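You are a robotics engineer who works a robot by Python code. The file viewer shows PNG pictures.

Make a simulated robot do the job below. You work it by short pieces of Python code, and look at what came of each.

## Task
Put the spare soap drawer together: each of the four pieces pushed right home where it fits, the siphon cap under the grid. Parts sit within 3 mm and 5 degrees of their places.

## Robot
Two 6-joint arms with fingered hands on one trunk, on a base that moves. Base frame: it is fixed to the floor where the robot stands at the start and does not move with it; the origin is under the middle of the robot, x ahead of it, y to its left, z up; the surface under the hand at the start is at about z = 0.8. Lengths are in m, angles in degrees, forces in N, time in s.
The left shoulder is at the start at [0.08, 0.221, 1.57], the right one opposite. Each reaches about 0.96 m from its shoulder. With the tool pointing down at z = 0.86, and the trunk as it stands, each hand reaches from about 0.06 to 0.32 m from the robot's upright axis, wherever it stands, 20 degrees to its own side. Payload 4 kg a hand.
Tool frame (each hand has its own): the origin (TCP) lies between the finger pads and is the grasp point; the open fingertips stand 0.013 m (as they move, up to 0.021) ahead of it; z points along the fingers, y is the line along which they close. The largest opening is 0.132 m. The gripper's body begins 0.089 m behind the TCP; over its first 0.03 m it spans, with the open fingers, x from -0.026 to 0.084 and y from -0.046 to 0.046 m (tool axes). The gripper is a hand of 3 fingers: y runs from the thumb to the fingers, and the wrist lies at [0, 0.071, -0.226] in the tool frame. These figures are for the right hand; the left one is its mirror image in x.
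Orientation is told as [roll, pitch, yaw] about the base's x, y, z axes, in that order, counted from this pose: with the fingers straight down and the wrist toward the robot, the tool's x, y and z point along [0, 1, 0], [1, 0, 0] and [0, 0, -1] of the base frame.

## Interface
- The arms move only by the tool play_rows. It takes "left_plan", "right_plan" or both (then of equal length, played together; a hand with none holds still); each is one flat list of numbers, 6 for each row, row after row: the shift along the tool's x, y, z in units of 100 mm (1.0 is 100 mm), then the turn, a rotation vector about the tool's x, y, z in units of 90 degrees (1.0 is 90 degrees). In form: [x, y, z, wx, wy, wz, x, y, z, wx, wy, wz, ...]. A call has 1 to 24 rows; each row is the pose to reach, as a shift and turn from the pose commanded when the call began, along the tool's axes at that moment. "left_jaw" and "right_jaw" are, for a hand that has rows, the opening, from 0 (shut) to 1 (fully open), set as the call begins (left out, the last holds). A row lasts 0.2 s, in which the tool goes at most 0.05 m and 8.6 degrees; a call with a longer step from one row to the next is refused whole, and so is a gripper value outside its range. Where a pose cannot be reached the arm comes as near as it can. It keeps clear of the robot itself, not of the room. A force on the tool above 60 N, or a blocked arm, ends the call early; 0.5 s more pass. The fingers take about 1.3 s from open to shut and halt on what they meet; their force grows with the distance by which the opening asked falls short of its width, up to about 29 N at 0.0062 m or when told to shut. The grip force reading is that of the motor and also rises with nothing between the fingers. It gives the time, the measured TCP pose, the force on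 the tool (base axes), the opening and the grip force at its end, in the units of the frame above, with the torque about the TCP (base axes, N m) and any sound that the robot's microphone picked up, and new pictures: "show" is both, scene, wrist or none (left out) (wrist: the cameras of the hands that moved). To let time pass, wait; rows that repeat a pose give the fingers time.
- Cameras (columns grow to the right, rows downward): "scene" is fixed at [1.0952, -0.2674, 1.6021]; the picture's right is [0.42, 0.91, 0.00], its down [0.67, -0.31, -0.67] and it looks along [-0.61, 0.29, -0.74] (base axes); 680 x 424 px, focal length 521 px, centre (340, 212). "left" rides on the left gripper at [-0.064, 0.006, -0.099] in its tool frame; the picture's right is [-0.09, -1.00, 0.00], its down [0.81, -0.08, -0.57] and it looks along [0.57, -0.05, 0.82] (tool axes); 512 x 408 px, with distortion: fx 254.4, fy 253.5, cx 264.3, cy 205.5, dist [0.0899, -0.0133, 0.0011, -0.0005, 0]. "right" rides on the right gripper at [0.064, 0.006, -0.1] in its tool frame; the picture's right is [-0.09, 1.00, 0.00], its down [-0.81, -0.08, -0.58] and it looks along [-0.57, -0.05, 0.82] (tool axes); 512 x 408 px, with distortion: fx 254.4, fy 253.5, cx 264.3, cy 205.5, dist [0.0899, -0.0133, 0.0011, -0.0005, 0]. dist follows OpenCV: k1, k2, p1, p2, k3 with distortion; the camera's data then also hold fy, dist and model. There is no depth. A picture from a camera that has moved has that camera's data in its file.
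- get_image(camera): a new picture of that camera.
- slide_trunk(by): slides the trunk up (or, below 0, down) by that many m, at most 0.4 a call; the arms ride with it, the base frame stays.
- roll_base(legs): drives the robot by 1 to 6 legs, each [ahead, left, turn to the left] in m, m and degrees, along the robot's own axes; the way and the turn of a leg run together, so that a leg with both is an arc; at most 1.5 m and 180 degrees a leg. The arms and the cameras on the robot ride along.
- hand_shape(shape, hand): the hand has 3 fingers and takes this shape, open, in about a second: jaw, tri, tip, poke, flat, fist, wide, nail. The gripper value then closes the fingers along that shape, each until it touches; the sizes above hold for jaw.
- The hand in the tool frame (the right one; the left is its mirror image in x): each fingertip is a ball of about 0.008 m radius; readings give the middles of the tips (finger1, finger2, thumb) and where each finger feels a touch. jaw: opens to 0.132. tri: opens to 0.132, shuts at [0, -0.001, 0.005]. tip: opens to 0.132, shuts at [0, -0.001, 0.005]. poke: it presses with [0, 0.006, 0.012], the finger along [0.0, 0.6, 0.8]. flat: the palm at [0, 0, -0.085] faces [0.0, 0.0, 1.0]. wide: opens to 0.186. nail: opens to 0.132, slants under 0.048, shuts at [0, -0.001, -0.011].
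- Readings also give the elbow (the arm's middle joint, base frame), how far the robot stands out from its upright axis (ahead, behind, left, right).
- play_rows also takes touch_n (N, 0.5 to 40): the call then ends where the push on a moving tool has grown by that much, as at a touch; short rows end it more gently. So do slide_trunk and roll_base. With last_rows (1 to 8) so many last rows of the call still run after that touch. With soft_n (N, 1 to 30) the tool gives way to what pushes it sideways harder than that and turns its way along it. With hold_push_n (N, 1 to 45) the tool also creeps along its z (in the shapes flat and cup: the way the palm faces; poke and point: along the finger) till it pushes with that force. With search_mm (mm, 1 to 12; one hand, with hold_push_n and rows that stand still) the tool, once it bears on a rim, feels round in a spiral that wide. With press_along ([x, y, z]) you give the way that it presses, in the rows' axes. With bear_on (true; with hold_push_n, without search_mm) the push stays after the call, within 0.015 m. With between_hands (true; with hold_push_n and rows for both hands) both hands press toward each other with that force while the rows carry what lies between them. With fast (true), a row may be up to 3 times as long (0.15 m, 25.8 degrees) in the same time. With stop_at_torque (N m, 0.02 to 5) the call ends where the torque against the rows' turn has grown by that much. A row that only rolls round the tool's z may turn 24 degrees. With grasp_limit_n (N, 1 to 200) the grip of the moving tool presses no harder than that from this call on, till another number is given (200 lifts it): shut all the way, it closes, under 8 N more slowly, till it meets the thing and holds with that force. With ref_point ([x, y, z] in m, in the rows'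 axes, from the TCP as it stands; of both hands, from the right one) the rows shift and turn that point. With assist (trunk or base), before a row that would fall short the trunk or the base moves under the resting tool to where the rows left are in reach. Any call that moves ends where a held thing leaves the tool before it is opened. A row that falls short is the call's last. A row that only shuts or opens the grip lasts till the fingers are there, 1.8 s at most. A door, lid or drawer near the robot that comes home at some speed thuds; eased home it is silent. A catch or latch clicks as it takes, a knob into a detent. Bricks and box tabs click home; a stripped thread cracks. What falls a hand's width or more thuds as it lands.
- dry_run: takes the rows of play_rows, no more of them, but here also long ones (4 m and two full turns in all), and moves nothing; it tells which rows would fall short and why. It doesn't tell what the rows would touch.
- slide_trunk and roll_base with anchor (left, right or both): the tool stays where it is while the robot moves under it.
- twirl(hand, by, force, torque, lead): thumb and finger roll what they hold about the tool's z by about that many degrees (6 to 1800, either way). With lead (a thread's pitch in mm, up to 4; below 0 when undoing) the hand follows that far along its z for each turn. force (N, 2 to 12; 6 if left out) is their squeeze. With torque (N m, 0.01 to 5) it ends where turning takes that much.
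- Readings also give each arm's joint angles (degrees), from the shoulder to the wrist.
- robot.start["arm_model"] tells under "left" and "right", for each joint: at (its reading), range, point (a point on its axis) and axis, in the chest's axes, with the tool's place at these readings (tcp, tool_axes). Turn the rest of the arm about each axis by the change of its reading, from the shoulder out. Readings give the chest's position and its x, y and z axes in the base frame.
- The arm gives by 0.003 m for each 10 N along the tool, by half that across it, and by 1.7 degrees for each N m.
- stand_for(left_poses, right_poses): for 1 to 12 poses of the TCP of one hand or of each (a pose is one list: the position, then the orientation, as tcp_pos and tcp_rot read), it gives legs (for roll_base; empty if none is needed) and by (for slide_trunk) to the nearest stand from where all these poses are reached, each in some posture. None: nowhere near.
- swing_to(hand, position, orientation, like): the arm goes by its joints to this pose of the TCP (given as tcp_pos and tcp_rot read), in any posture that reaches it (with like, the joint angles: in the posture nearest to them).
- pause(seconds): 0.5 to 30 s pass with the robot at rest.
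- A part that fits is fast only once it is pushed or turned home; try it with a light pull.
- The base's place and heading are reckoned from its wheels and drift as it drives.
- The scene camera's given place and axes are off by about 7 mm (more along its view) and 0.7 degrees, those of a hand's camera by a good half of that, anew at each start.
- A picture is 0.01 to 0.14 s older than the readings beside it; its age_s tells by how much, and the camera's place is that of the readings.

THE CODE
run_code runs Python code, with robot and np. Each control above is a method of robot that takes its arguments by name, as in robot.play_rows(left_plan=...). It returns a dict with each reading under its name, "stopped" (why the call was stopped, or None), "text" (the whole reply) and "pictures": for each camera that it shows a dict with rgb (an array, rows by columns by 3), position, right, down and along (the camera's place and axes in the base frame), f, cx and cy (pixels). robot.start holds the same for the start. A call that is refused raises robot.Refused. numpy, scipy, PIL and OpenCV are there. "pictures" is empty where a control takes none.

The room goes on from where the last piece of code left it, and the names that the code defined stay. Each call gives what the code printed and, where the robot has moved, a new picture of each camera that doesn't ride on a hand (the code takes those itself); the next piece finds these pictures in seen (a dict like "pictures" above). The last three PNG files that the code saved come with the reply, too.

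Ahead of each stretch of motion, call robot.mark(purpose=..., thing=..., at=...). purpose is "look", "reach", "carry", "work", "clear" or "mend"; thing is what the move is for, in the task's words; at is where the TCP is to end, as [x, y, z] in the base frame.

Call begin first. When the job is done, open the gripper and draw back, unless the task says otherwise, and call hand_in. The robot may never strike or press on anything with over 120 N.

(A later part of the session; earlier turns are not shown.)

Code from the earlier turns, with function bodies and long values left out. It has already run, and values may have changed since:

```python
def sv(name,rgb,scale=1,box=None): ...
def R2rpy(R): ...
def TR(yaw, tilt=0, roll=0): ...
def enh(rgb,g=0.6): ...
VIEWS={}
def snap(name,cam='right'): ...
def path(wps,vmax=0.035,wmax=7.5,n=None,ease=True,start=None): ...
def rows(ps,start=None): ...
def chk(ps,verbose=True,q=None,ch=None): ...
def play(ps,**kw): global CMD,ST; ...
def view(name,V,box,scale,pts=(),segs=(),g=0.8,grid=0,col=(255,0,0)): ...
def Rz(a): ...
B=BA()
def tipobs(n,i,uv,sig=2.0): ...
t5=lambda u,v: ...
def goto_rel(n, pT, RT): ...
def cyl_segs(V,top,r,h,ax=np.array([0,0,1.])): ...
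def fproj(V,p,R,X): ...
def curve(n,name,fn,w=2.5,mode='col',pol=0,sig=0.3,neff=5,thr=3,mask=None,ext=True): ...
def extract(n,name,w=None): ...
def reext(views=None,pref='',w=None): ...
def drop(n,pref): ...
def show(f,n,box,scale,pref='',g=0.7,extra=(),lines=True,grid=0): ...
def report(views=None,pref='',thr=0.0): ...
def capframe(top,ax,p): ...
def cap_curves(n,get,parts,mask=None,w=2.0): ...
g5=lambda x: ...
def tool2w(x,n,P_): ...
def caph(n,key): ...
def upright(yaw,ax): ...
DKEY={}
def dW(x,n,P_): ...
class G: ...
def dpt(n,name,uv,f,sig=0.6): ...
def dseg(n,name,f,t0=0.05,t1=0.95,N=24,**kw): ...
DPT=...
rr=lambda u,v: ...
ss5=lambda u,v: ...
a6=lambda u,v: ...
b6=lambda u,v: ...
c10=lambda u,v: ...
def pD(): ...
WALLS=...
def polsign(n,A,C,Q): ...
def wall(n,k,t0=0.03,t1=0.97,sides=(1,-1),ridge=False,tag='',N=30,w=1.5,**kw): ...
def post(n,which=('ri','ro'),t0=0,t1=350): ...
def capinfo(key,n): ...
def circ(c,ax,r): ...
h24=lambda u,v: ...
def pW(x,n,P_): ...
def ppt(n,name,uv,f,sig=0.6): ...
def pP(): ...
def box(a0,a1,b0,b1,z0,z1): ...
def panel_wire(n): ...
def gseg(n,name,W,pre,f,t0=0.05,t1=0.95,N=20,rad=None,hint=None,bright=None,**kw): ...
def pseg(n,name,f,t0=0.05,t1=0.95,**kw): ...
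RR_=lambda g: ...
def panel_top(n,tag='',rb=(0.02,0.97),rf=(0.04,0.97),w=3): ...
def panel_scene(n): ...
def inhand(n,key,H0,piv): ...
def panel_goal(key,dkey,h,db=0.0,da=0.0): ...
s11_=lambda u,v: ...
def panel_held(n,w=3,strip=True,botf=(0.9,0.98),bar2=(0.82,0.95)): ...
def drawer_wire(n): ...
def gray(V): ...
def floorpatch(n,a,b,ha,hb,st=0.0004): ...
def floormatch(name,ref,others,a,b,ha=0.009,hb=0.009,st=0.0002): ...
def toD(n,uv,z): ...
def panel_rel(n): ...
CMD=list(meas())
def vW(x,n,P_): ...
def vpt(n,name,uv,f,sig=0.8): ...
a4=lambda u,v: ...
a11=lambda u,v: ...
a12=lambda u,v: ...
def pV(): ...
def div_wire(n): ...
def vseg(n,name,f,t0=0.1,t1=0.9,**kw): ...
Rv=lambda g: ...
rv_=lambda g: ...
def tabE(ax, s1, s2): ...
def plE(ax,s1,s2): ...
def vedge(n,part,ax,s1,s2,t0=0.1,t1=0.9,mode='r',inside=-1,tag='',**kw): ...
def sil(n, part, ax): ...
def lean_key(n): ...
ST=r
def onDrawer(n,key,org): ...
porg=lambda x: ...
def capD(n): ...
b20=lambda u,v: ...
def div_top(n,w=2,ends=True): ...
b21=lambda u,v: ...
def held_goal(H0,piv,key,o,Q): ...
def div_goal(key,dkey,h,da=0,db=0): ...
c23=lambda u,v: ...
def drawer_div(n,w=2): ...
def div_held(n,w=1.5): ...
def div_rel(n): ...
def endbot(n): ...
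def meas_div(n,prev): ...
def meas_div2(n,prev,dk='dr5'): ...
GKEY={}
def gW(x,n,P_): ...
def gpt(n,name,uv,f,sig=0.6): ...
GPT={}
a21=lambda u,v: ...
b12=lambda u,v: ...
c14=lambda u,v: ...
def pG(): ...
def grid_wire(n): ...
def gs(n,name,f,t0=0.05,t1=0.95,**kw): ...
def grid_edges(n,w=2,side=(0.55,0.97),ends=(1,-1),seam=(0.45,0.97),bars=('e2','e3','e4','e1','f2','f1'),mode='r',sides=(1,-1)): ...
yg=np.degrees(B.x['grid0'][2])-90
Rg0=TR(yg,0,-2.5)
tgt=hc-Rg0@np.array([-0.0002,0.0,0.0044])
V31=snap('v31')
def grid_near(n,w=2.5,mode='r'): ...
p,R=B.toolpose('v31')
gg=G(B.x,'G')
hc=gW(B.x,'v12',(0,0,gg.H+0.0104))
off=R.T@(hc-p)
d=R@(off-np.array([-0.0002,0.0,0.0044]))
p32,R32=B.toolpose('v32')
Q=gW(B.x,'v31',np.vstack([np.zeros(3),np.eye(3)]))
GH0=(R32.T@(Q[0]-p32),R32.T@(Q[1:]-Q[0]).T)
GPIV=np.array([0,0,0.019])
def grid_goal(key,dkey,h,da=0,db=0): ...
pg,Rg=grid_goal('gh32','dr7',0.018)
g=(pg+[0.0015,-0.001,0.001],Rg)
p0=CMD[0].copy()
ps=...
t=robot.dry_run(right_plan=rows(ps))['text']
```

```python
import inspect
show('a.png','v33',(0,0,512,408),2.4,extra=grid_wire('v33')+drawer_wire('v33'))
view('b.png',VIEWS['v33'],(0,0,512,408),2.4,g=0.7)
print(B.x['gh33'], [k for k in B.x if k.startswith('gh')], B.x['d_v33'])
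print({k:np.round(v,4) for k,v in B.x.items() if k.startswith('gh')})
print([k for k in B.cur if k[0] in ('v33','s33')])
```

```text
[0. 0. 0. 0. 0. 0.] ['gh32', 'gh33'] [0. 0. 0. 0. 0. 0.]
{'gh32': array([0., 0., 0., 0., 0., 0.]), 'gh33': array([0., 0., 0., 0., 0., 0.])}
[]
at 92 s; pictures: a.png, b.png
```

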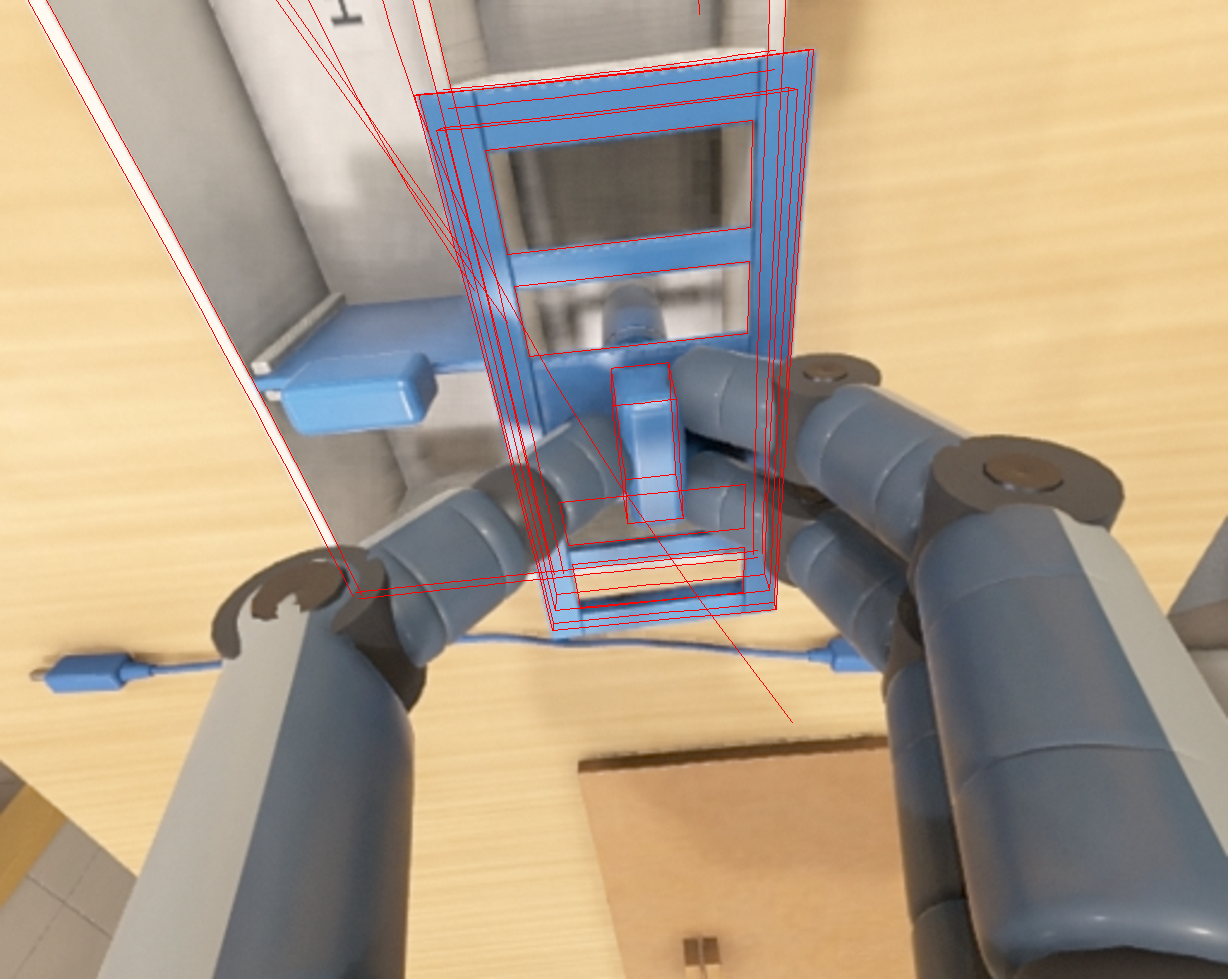

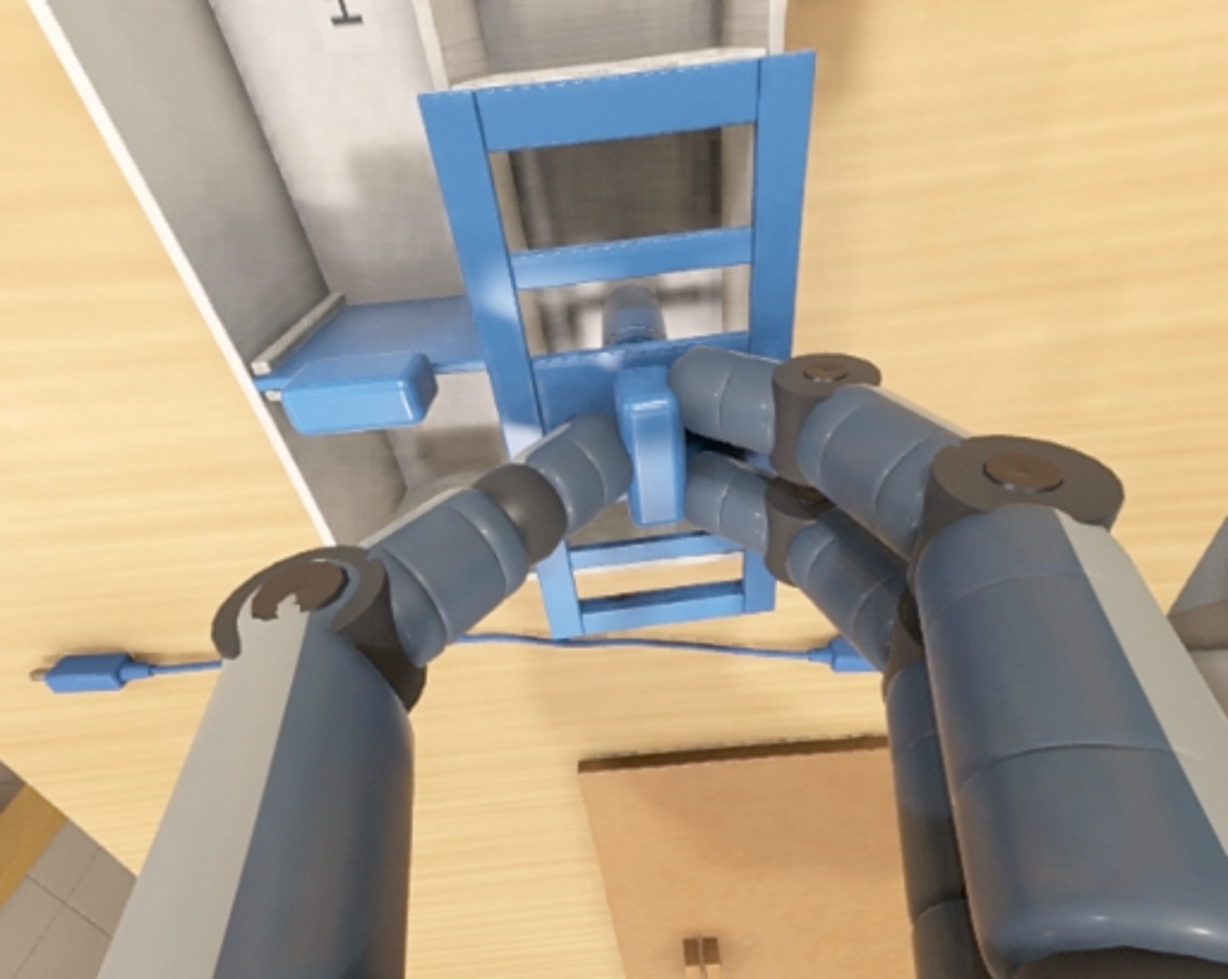

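```python
n='v33'
print(B.pr.get('gh33'),B.pr.get('d_v33'))
gpt(n,'cPp',h24(418,95),GPT['cPp'],1.5) if False else None
# which corner is which
for k in ['cPp','cPm','cMp','cMm']:
    p,R=B.cam(n);print(k,fproj(VIEWS[n],p,R,gW(B.x,n,np.atleast_2d(GPT[k](G(B.x,'G')))))*2.4)
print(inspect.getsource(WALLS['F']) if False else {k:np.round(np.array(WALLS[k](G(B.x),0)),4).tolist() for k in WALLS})
print(DPT.keys())
```

```text
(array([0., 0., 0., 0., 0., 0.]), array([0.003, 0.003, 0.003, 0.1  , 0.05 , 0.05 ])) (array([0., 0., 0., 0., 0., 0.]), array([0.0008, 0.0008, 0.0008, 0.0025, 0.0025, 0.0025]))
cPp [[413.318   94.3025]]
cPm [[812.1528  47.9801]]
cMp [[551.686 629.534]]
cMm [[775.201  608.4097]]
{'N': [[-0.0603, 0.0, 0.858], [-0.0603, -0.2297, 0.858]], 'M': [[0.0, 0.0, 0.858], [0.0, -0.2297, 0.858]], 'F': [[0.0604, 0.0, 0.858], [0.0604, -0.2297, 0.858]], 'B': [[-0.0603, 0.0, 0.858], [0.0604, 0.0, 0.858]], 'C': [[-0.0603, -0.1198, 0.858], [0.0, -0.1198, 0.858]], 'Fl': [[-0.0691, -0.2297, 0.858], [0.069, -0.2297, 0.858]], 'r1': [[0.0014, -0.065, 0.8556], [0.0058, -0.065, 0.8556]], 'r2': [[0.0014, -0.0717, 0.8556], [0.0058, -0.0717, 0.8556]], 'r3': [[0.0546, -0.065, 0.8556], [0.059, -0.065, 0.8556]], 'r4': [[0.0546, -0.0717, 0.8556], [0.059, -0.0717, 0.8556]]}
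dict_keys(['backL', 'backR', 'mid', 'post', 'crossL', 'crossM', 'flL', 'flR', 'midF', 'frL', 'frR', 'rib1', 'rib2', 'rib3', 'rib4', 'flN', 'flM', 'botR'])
at 92 s; pictures: none, as the robot has not moved
```

```python
n='v33'
gpt(n,'cPp',h24(418,95),GPT['cPp'],1.0)
gpt(n,'cPm',h24(815,51),GPT['cPm'],1.0)
gpt(n,'cMp',h24(553,639),GPT['cMp'],1.0)
gpt(n,'cMm',h24(775,611),GPT['cMm'],1.0)
wall(n,'F',0.11,0.55,w=2)
B.solve(['d_v33','gh33'])
grid_near(n,w=2)
B.solve(['d_v33','gh33'])
reext([n],w=1.3);B.solve(['d_v33','gh33'])
report([n])
print(B.x['gh33'][:3]*1e3,np.degrees(B.x['gh33'][3:]),B.x['d_v33']*1e3)
show('a.png',n,(150,0,380,290),4.2,extra=drawer_wire(n))
show('b.png',n,(160,0,350,60),7,extra=drawer_wire(n),lines=False)
view('c.png',VIEWS[n],(160,0,350,60),7,g=1.6)
```

```text
rms 0.2087943308512969 it 3
rms 0.8399956759645779 it 7
rms 0.762056841426028 it 7
v33/d_F+ n30 0.14±0.07 | v33/d_F- n30 -0.13±0.08 | v33/g_side+1 n20 -0.07±0.43 | v33/g_side-1 n20 0.04±0.17 | v33/g_seamE+1 n6 0.68±0.07 | v33/g_seamE-1 n6 -0.44±0.15 | v33/g_end+1 n20 -0.04±0.26 | v33/g_end-1 n20 0.17±0.32 | v33/g_e1 n14 0.48±0.25 | v33/g_e2 n8 -1.15±0.46 | v33/g_e3 n14 -0.24±0.43 | v33/g_f2 n5 -0.94±0.20 | v33/g_f1 n14 0.19±0.07 | v33/g_sideM+1 n8 -0.32±0.09 | v33/g_seamF+1 n5 -0.14±0.06 | v33/g_sideM-1 n5 0.50±0.24 | v33/g_seamF-1 n5 0.10±0.05
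[ 0.1249 -0.991   1.1332] [ 3.1743  0.4009 -0.3661] [-0.0784 -0.0128 -0.2083 -0.3971  0.2926  0.5539]
at 92 s; pictures: a.png, b.png, c.png
```

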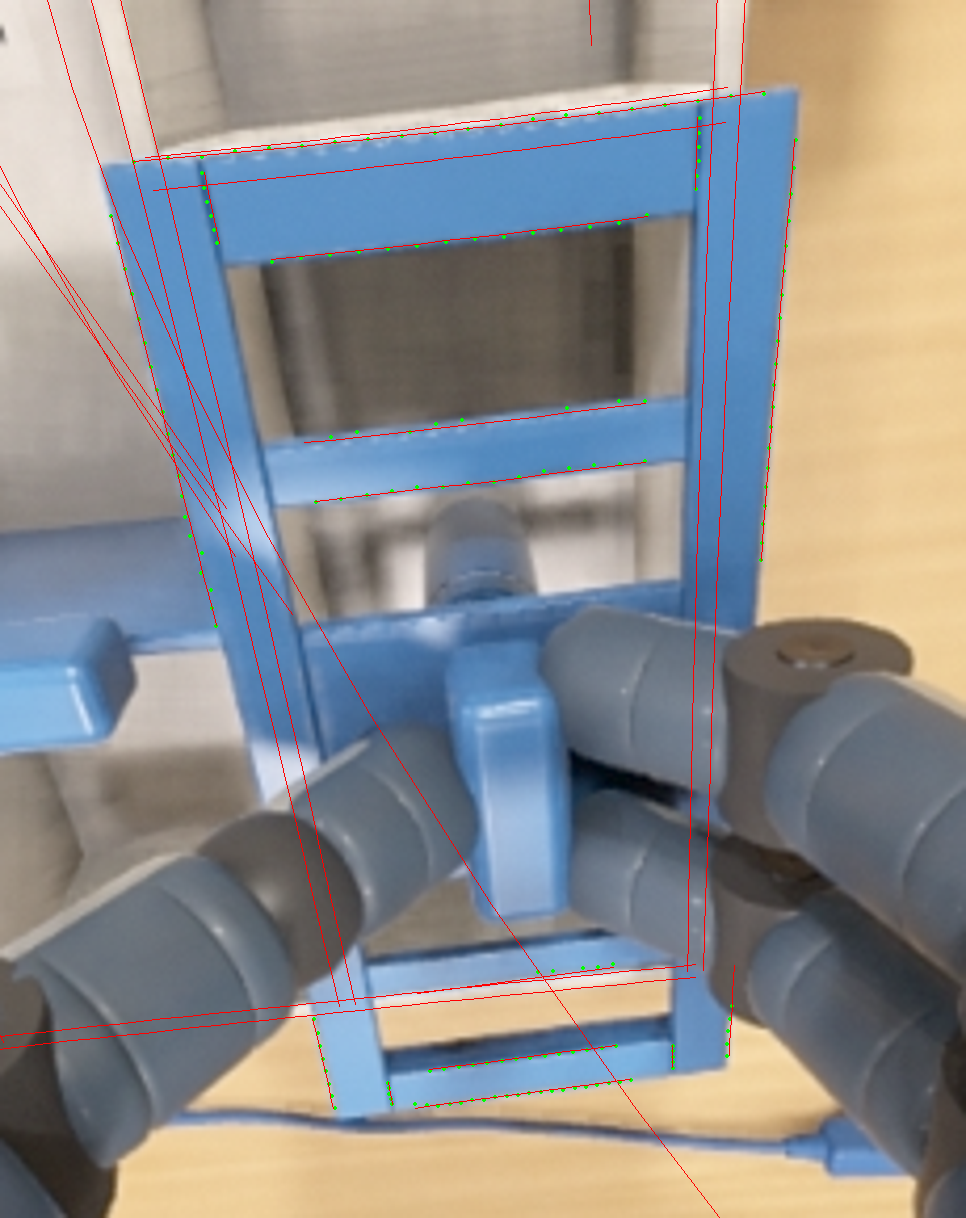

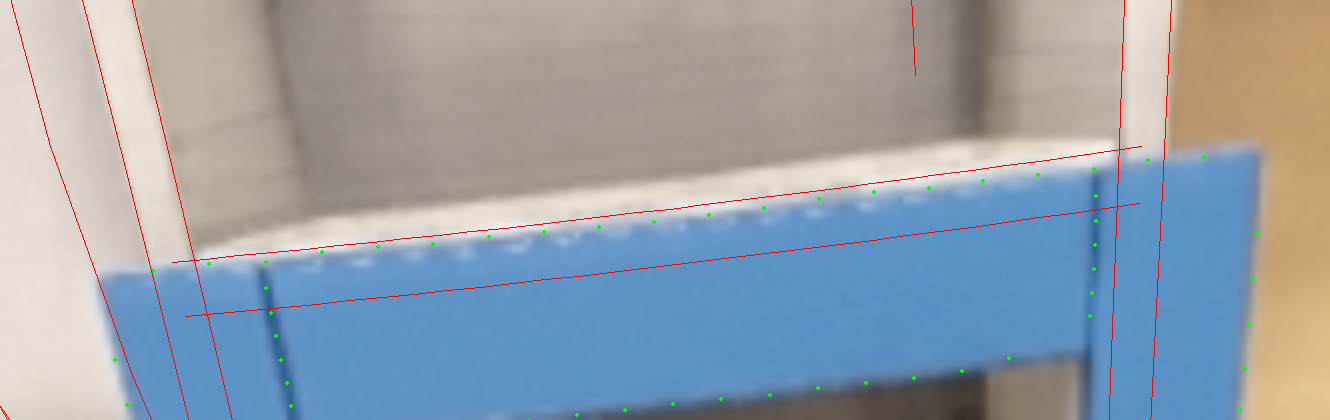

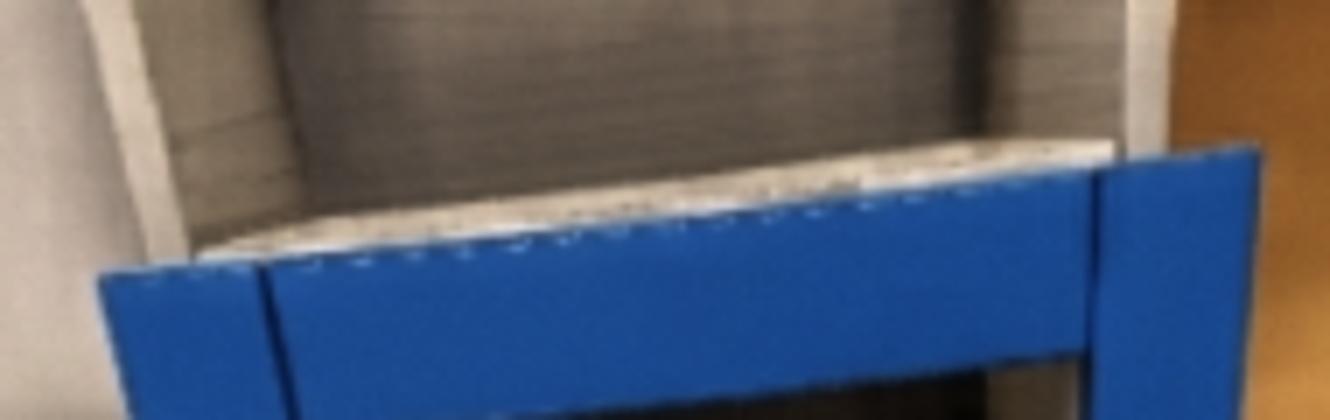

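```python
n='v33'
wall(n,'M',0.53,0.575,N=8,w=1.5,neff=4)
wall(n,'N',0.53,0.565,N=8,w=1.5,neff=4)
B.solve(['d_v33','gh33'])
report([n],'d_')
print(B.x['gh33'][:3]*1e3,np.degrees(B.x['gh33'][3:]),B.x['d_v33']*1e3)
print(B.sd)
p,R=B.cam('s33');uv=fproj(VIEWS['s33'],p,R,np.vstack(grid_wire('s33')));print(uv.min(0),uv.max(0))
u0,v0=(uv.min(0)-[22,14]).astype(int)
show('a.png','s33',(u0,v0,u0+130,v0+90),10,extra=grid_wire('s33')[:6]+drawer_wire('s33'))
view('b.png',VIEWS['s33'],(u0,v0,u0+130,v0+90),10,g=0.8,grid=10);print(u0,v0)
```

```text
rms 0.7599051604610075 it 7
v33/d_F+ n30 0.09±0.11 | v33/d_F- n30 -0.15±0.09 | v33/d_M+ n8 -0.09±0.09 | v33/d_M- n7 0.38±0.11 | v33/d_N+ n5 -0.23±0.19 | v33/d_N- n5 0.11±0.17
[ 0.1249 -0.9911  1.1332] [ 3.1743  0.4009 -0.3661] [-0.0861 -0.0094 -0.5823  0.4306 -2.1224  0.0039]
{'d_v33': array([0.0002, 0.0008, 0.0002, 0.0021, 0.0018, 0.0016]), 'gh33': array([0.    , 0.0001, 0.0001, 0.0071, 0.0016, 0.0007])}
[233.1265 303.8837] [319.0029 371.432 ]
211 289
at 92 s; pictures: a.png, b.png
```

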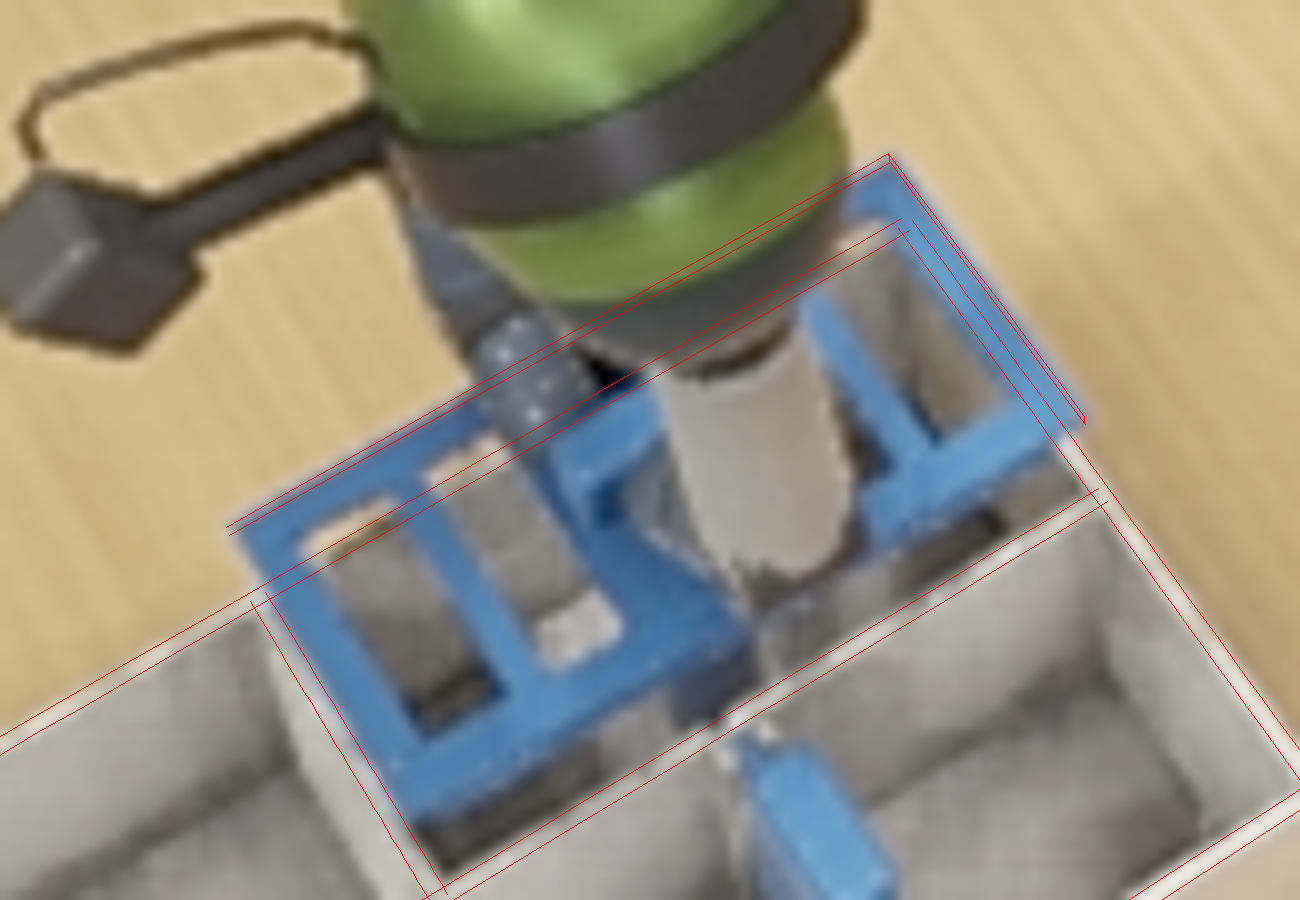

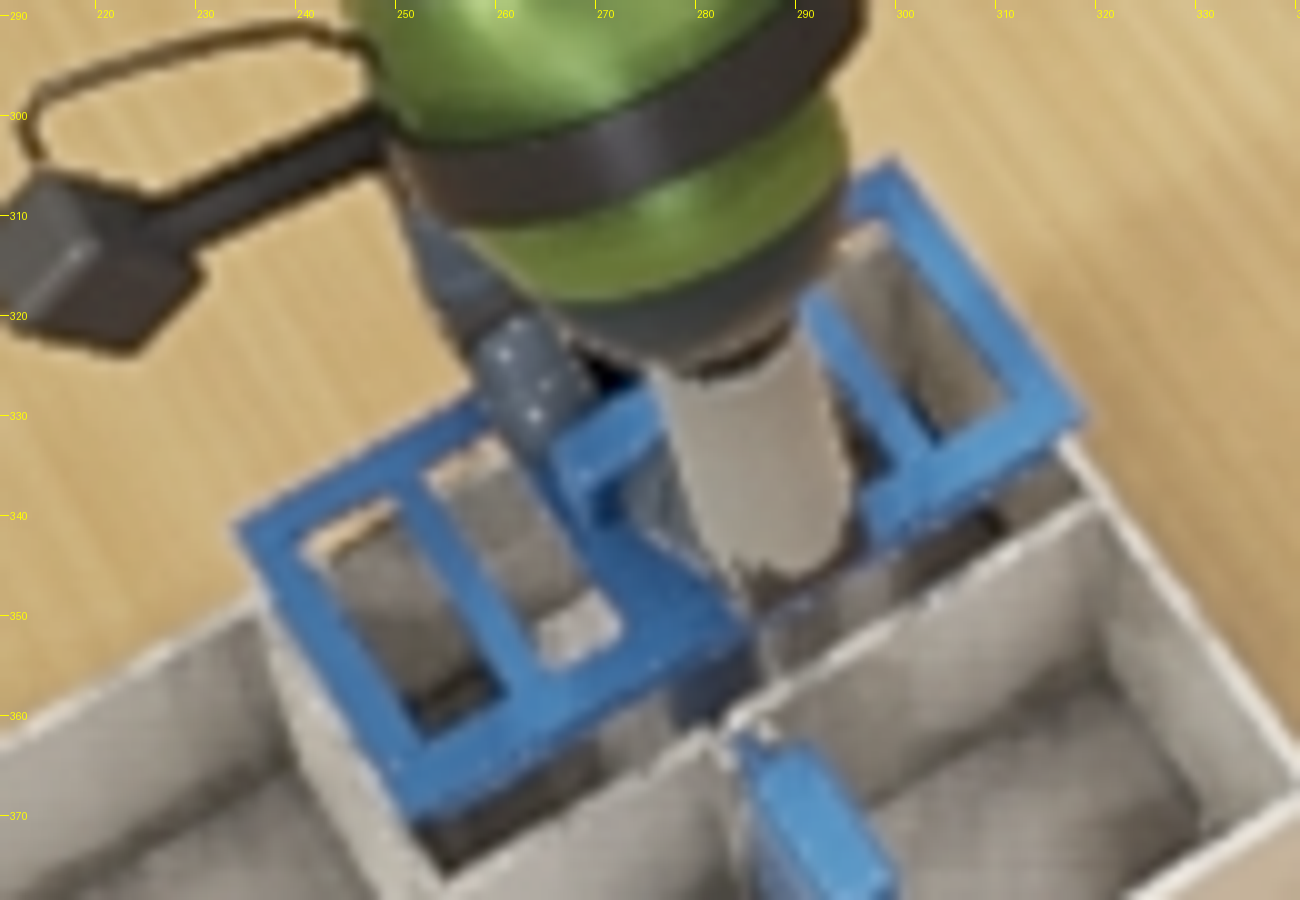

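```python
n='v33'
g=G(B.x)
print(WALLS['B'](g,1),WALLS['B'](g,-1),WALLS['C'](g,1))
o=1 if WALLS['B'](g,1)[0][1]>0 else -1
A,C=[dW(B.x,n,np.array(P_)) for P_ in WALLS['B'](g,o)];A0,C0=[dW(B.x,n,np.array(P_)) for P_ in WALLS['B'](g,0)]
dseg(n,'Bo',lambda g,o=o:WALLS['B'](g,o),0.06,0.43,20,mode='b',pol=polsign(n,A,C,(A0+C0)/2),w=2,thr=2.5)
drop(n,'g_f2')
B.solve(['d_v33','gh33']);report([n])
print(B.x['gh33'][:3]*1e3,np.degrees(B.x['gh33'][3:]),B.x['d_v33']*1e3);print(B.sd)
show('a.png',n,(200,200,340,280),9,extra=[])
view('b.png',VIEWS[n],(200,200,340,280),9,g=1.2)
E=[dW(B.x,n,np.array(WALLS[k](G(B.x),o_))) for k in('r3','r4') for o_ in(1,-1)]
show('c.png',n,(90,130,160,190),14,extra=E+drawer_wire(n))
for h in(0.016,0.003,-0.0063):
    pg,Rg=grid_goal('gh33','dr7',h);gg=goto_rel('v33',pg,Rg);print(h,gg[0],R2rpy(gg[1]))
print(CMD[0],R2rpy(CMD[1]))
```

```text
((np.float64(-0.06030591627408191), np.float64(0.0013822342892879627), np.float64(0.8579547517392564)), (np.float64(0.060393522266118584), np.float64(0.0013822342892879627), np.float64(0.8579547517392564))) ((np.float64(-0.06030591627408191), np.float64(-0.0013822342892879627), np.float64(0.8579547517392564)), (np.float64(0.060393522266118584), np.float64(-0.0013822342892879627), np.float64(0.8579547517392564))) ((np.float64(-0.06030591627408191), np.float64(-0.11837946964632855), np.float64(0.8579547517392564)), (0, np.float64(-0.11837946964632855), np.float64(0.8579547517392564)))
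rms 0.6892856266981287 it 6
v33/d_F+ n30 0.10±0.11 | v33/d_F- n30 -0.15±0.09 | v33/g_side+1 n20 -0.10±0.43 | v33/g_side-1 n20 0.08±0.18 | v33/g_seamE+1 n6 0.61±0.07 | v33/g_seamE-1 n6 -0.47±0.15 | v33/g_end+1 n20 -0.06±0.26 | v33/g_end-1 n20 0.10±0.28 | v33/g_e1 n14 0.46±0.25 | v33/g_e2 n8 -1.16±0.46 | v33/g_e3 n14 -0.29±0.45 | v33/g_f1 n14 0.12±0.08 | v33/g_sideM+1 n8 -0.35±0.09 | v33/g_seamF+1 n5 -0.10±0.06 | v33/g_sideM-1 n5 0.56±0.24 | v33/g_seamF-1 n5 0.08±0.05 | v33/d_M+ n8 -0.09±0.09 | v33/d_M- n7 0.38±0.10 | v33/d_N+ n5 -0.24±0.19 | v33/d_N- n5 0.10±0.17 | v33/d_Bo n20 0.03±0.43
[ 0.1266 -0.9082  1.1676] [ 2.8916  0.4362 -0.36  ] [-0.223   0.7011 -0.5178  1.2009 -1.8339  0.4398]
{'d_v33': array([0.0001, 0.0003, 0.0002, 0.002 , 0.0018, 0.0016]), 'gh33': array([0.    , 0.0001, 0.0001, 0.0072, 0.0016, 0.0007])}
0.016 [ 0.6979 -0.1937  0.9006] [   0.5115   -5.4757 -170.1874]
0.003 [ 0.6979 -0.1937  0.8876] [   0.5115   -5.4757 -170.1874]
-0.0063 [ 0.6979 -0.1937  0.8783] [   0.5115   -5.4757 -170.1874]
[ 0.6967 -0.1952  0.901 ] [  -0.0867   -2.5143 -170.6703]
at 92 s; pictures: a.png, b.png, c.png
```

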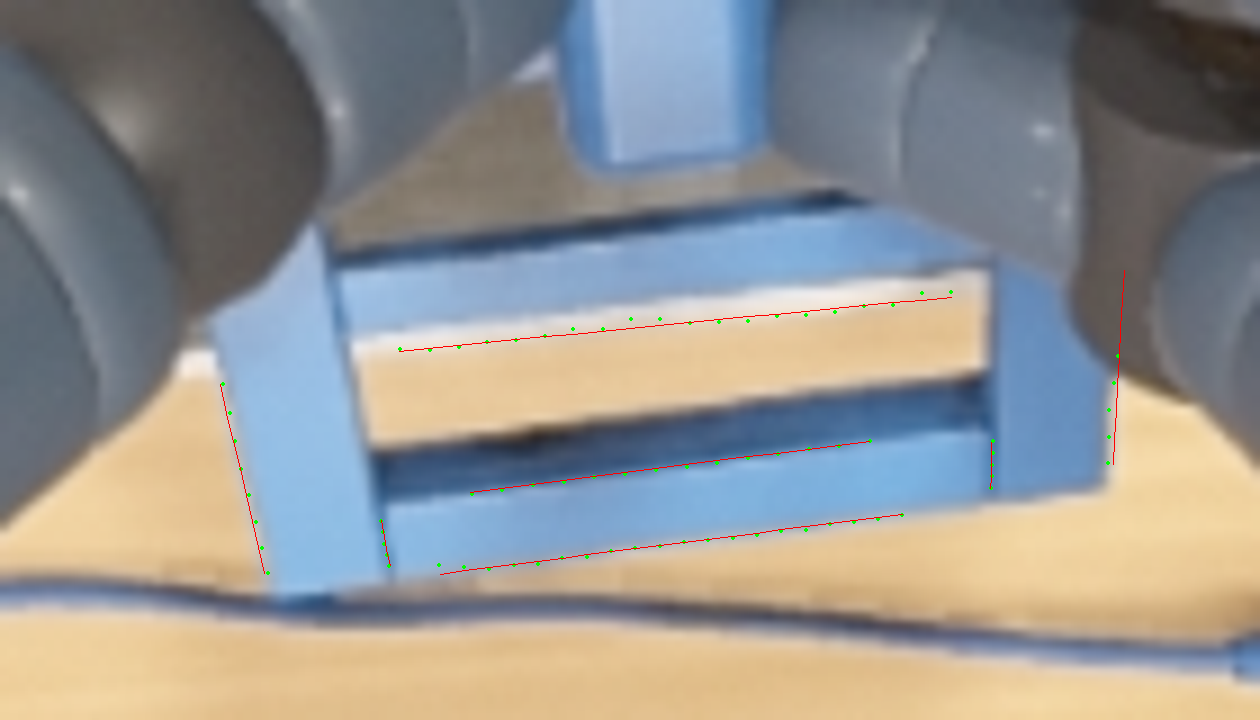

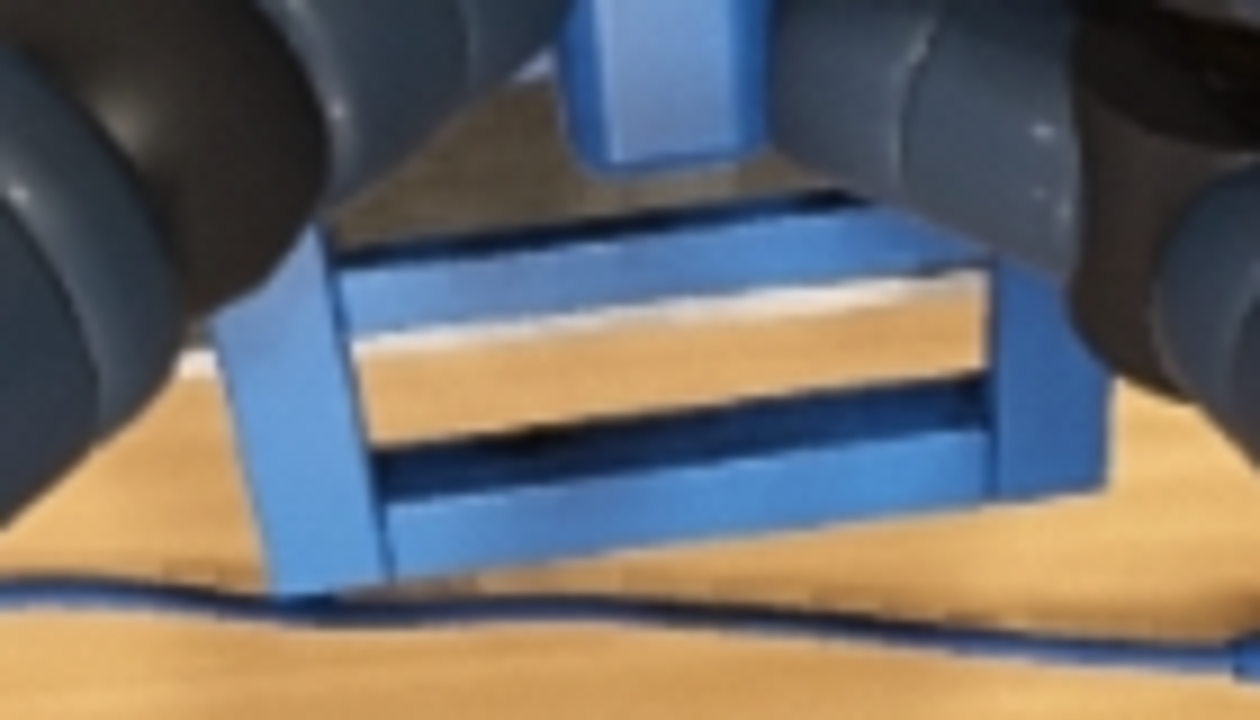

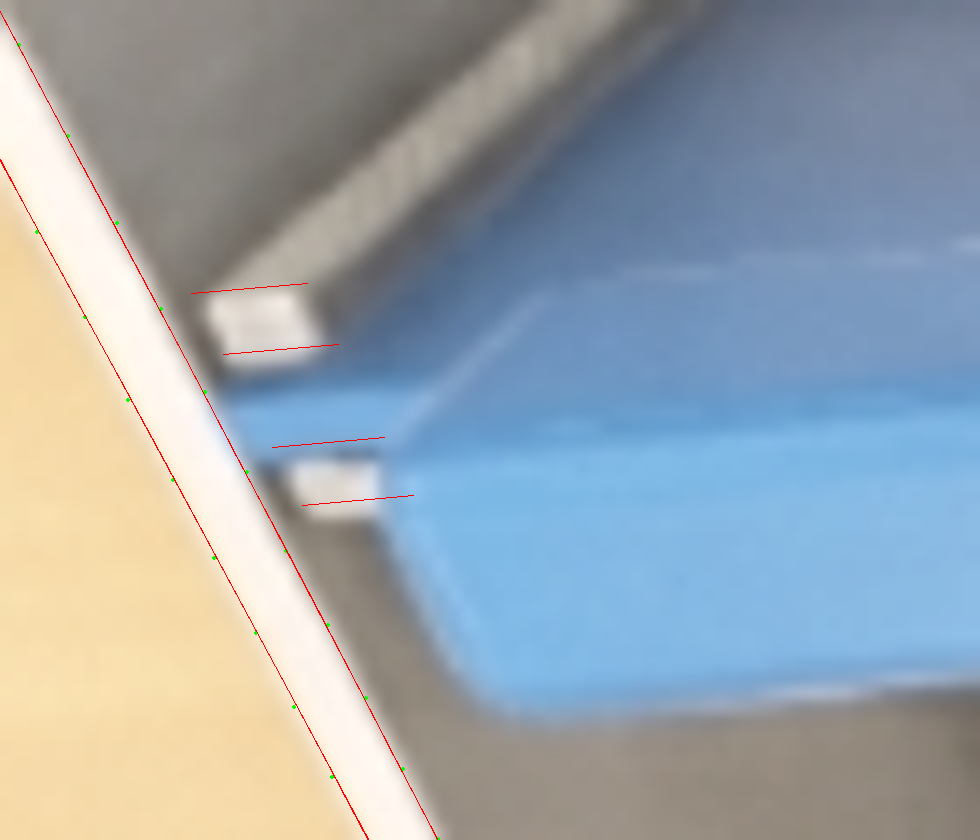

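```python
n='v33'
for k in('r3','r4'): wall(n,k,0.25,0.75,N=5,w=1.8,neff=2)
B.solve(['d_v33','gh33']);report([n],'d_')
print(B.x['d_v33']*1e3)
pg,Rg=grid_goal('gh33','dr7',0.004);gg=goto_rel('v33',pg,Rg);print(gg[0],R2rpy(gg[1]))
ps=path([gg],vmax=0.004,wmax=1.2);print(len(ps));chk(ps)
```

```text
rms 0.7403455835246533 it 6
v33/d_F+ n30 0.13±0.20 | v33/d_F- n30 -0.11±0.15 | v33/d_M+ n8 -0.05±0.09 | v33/d_M- n7 0.43±0.11 | v33/d_N+ n5 -0.27±0.19 | v33/d_N- n5 0.06±0.17 | v33/d_Bo n20 -0.18±0.43 | v33/d_r3+ n5 0.34±0.15 | v33/d_r3- n5 0.66±0.19 | v33/d_r4+ n5 0.04±0.20 | v33/d_r4- n5 -0.46±0.18
[ 0.0083  0.2999 -0.376   1.9307  0.5391 -0.5413]
[ 0.6977 -0.1933  0.8885] [   0.572    -5.3489 -170.1325]
6
[ 0.6968 -0.195   0.8997] [  -0.   -3. -171.] [ 66.  -1.  92.  17. -58. 150.] 
[ 0.697  -0.1947  0.8973] [   0.   -3. -171.] [ 66.  -1.  91.  17. -58. 150.] 
[ 0.6972 -0.1942  0.8945] [   0.   -4. -170.] [ 65.  -0.  91.  16. -58. 150.] 
[ 0.6975 -0.1938  0.8916] [   0.   -5. -170.] [ 65.   0.  90.  16. -58. 151.] 
[ 0.6976 -0.1934  0.8895] [   1.   -5. -170.] [ 65.   0.  89.  16. -58. 151.] 
[ 0.6977 -0.1933  0.8885] [   1.   -5. -170.] [ 65.   1.  89.  15. -58. 151.]
at 92 s; pictures: none, as the robot has not moved
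```

```python
robot.mark(purpose='carry',thing='grid',at=[0.6977,-0.1933,0.878])
r=play(ps,touch_n=4)
snap('v34');B.addview('v34');snap('s34','scene');B.addview('s34')
DKEY['v34']=DKEY['s34']='dr7'
B.x['gh34']=B.x['gh33'].copy();B.pr['gh34']=(B.x['gh33'].copy(),np.array([0.001,0.001,0.001,0.03,0.02,0.02]))
GKEY['v34']=GKEY['s34']=inhand('v34','gh34',GH0,GPIV)
show('a.png','v34',(0,0,512,408),2.4,extra=grid_wire('v34')[:12]+drawer_wire('v34'))
view('b.png',VIEWS['v34'],(0,0,512,408),2.4,g=0.7)
```

```text
{'stopped': None, 'time_s': 94.7, 'right_tcp_pos': [0.6951, -0.1946, 0.8849], 'right_tcp_rot': [0.5, -5.5, -170.3], 'right_wrist_force': [-0.8, -0.5, -0.6], 'right_moment': [-0.02, 0.03, 0.02], 'right_finger_gap': 0.0099, 'right_gripper_force': 29.1, 'right_joint angles': [65.3, 0.1, 0.0, 89.0, 16.0, -57.8, 150.3]}
{'right_touch': [[0.0124, 0.0077, 0.0041], [-0.0102, 0.0064, 0.0038], [0.0001, -0.0045, 0.0041]], "right joints allow a turn about the tool's z of": [10.0, -110.0]}
at 95 s; pictures: scene, a.png, b.png
```

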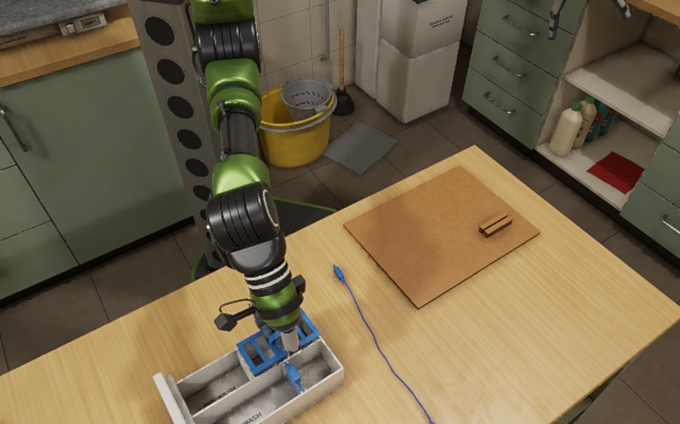

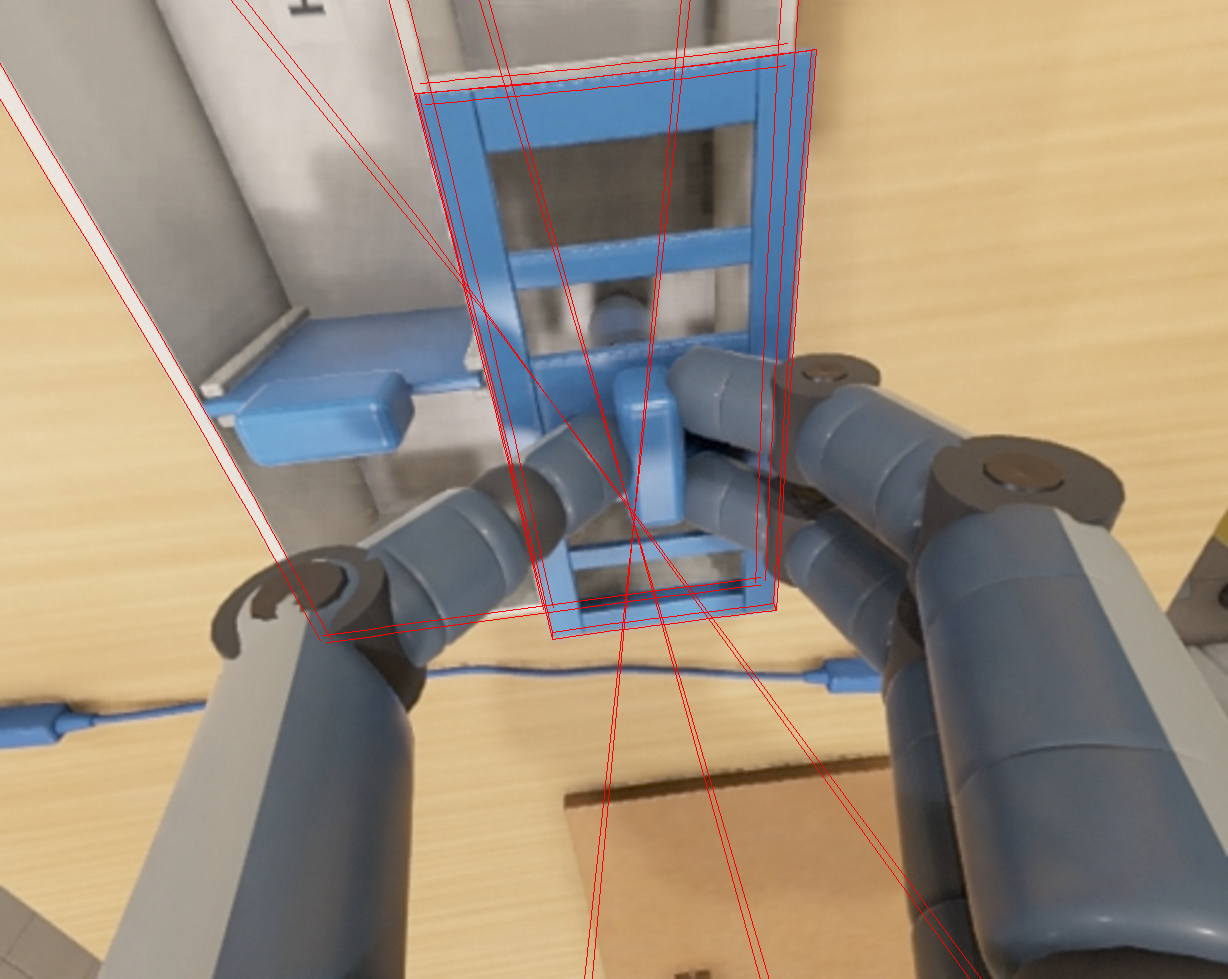

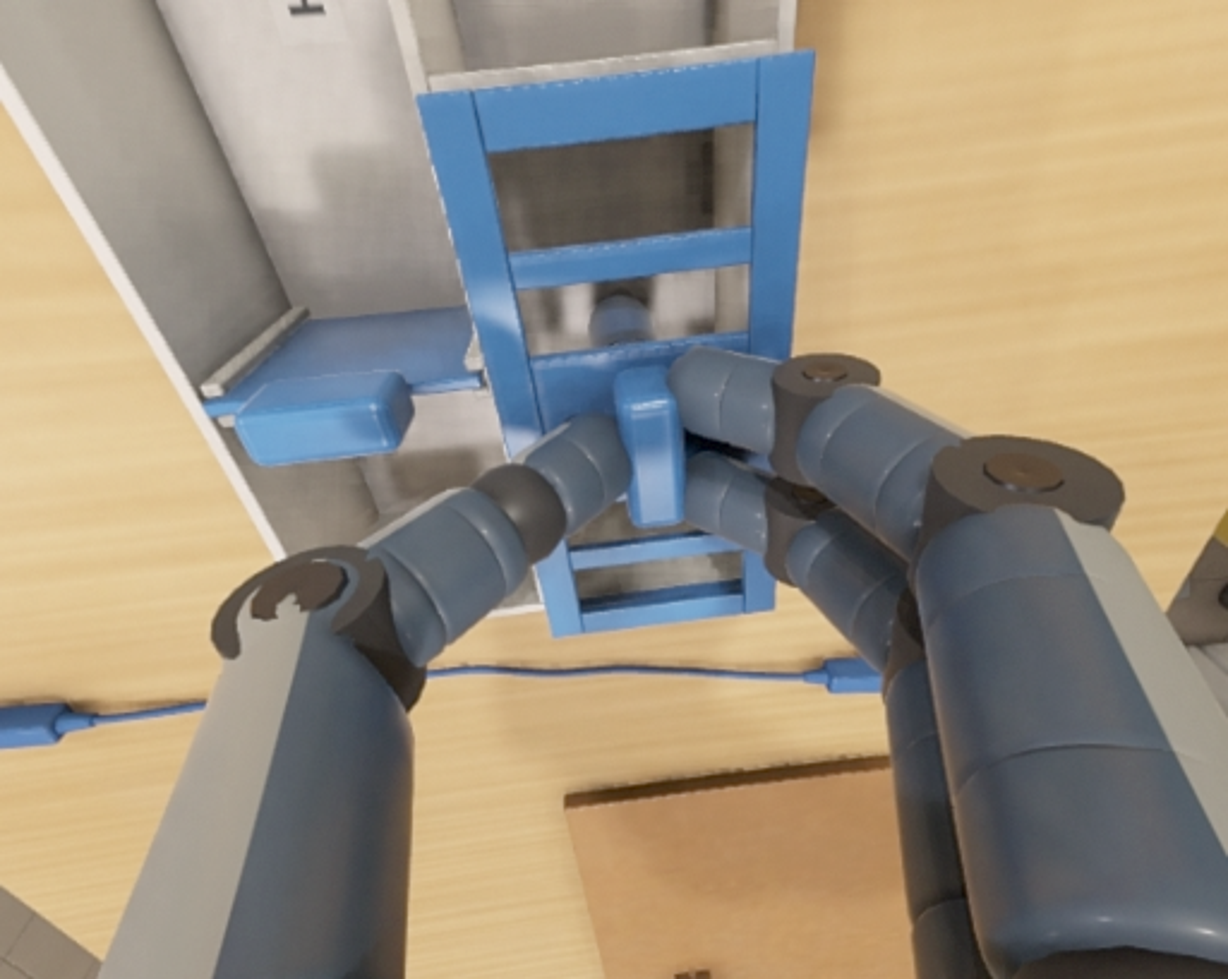

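```python
n='v34'
def fit_drawer_near(n):
    wall(n,'F',0.11,0.50,w=2)
    wall(n,'M',0.54,0.57,N=8,w=1.8,neff=4)
    wall(n,'N',0.54,0.57,N=8,w=1.8,neff=4)
    wall(n,'C',0.1,0.9,sides=(-1,),w=2)
    wall(n,'B',0.52,0.62,N=8,w=1.8,neff=3)
    for k in('r3',): wall(n,k,0.25,0.75,N=5,w=1.8,neff=2)
fit_drawer_near(n)
grid_near(n,w=1.5);drop(n,'g_f2');drop(n,'g_side+1');drop(n,'g_sideM+1')
gs(n,'side+1',lambda g:((-g.La,g.Wb,g.H),(g.La,g.Wb,g.H)),0.66,0.97,mode='r',bright=(0,1,0),w=1.5)
gs(n,'sideM+1',lambda g:((-g.La,g.Wb,g.H),(g.La,g.Wb,g.H)),0.02,0.17,mode='r',bright=(0,1,0),w=1.5,N=8,neff=3)
B.solve(['d_v34','gh34']);reext([n],w=1.3);B.solve(['d_v34','gh34']);report([n])
print(B.x['gh34'][:3]*1e3,np.degrees(B.x['gh34'][3:]),B.x['d_v34']*1e3);print(B.sd)
def grid_in_drawer(n,dkey='dr7'):
    g=G(B.x,'G');d=B.x[dkey];Q=Rz(d[2]);gd=G(B.x)
    for nm,P in dict(c=(0,0,0),Pp=(g.Sa,g.Sb,0),Pm=(g.Sa,-g.Sb,0),Mp=(-g.Sa,g.Sb,0),Mm=(-g.Sa,-g.Sb,0)).items():
        X=gW(B.x,n,np.array([P]))[0];L=Q.T@(X-[d[0],d[1],0]);print(nm,np.round((L-[gd.aN/2,gd.bC/2,gd.zt])*1e3,2))
grid_in_drawer(n);print('v33');grid_in_drawer('v33')
show('a.png',n,(60,0,380,290),3.6)
for h in(0.003,-0.0063):
    pg,Rg=grid_goal('gh34','dr7',h);gg=goto_rel('v34',pg,Rg);print(h,gg[0],R2rpy(gg[1]))
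print(CMD[0],R2rpy(CMD[1]))
```

```text
rms 0.7680006209723083 it 7
rms 0.721434078290416 it 7
v34/d_F+ n29 0.18±0.10 | v34/d_F- n29 -0.22±0.15 | v34/d_M+ n7 0.00±0.03 | v34/d_M- n7 0.40±0.29 | v34/d_N+ n2 -0.17±0.20 | v34/d_N- n2 -0.23±0.02 | v34/d_C- n3 0.17±0.24 | v34/d_B+ n8 -0.11±0.11 | v34/d_B- n8 -0.04±0.13 | v34/d_r3+ n4 -0.03±0.24 | v34/d_r3- n5 0.04±0.13 | v34/g_side-1 n20 0.08±0.18 | v34/g_seamE+1 n6 0.96±0.05 | v34/g_seamE-1 n6 -0.17±0.07 | v34/g_end+1 n20 -0.06±0.27 | v34/g_end-1 n20 0.06±0.11 | v34/g_e1 n14 0.42±0.28 | v34/g_e2 n5 -1.15±0.40 | v34/g_e3 n14 -0.09±0.51 | v34/g_f1 n14 0.12±0.13 | v34/g_seamF+1 n5 -0.21±0.04 | v34/g_sideM-1 n5 0.68±0.27 | v34/g_seamF-1 n5 0.11±0.02 | v34/g_side+1 n20 -0.15±0.23 | v34/g_sideM+1 n8 -0.41±0.09
[ 0.0932 -0.8729  1.0952] [ 2.8134  0.2895 -0.2642] [-0.3825 -0.1837  0.3698  4.0947 -2.2776  1.8529]
{'d_v34': array([0.0001, 0.0001, 0.0001, 0.0012, 0.0015, 0.0008]), 'gh34': array([0.    , 0.0001, 0.0001, 0.0074, 0.0016, 0.0007])}
c [-1.5  -0.67  4.05]
Pp [ 27.35 -55.42   4.15]
Pm [-29.85 -55.68   4.12]
Mp [26.86 54.35  3.98]
Mm [-30.35  54.09   3.95]
v33
c [-0.14 -1.49 16.48]
Pp [ 27.89 -56.67  17.23]
Pm [-29.24 -56.07  14.41]
Mp [28.97 53.08 18.55]
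Mm [-28.16  53.68  15.73]
0.003 [ 0.6991 -0.1924  0.8874] [   0.4818   -5.3836 -170.3826]
-0.0063 [ 0.6991 -0.1924  0.8781] [   0.4818   -5.3836 -170.3826]
[ 0.6977 -0.1933  0.8885] [   0.572    -5.3489 -170.1325]
at 95 s; pictures: a.png
```

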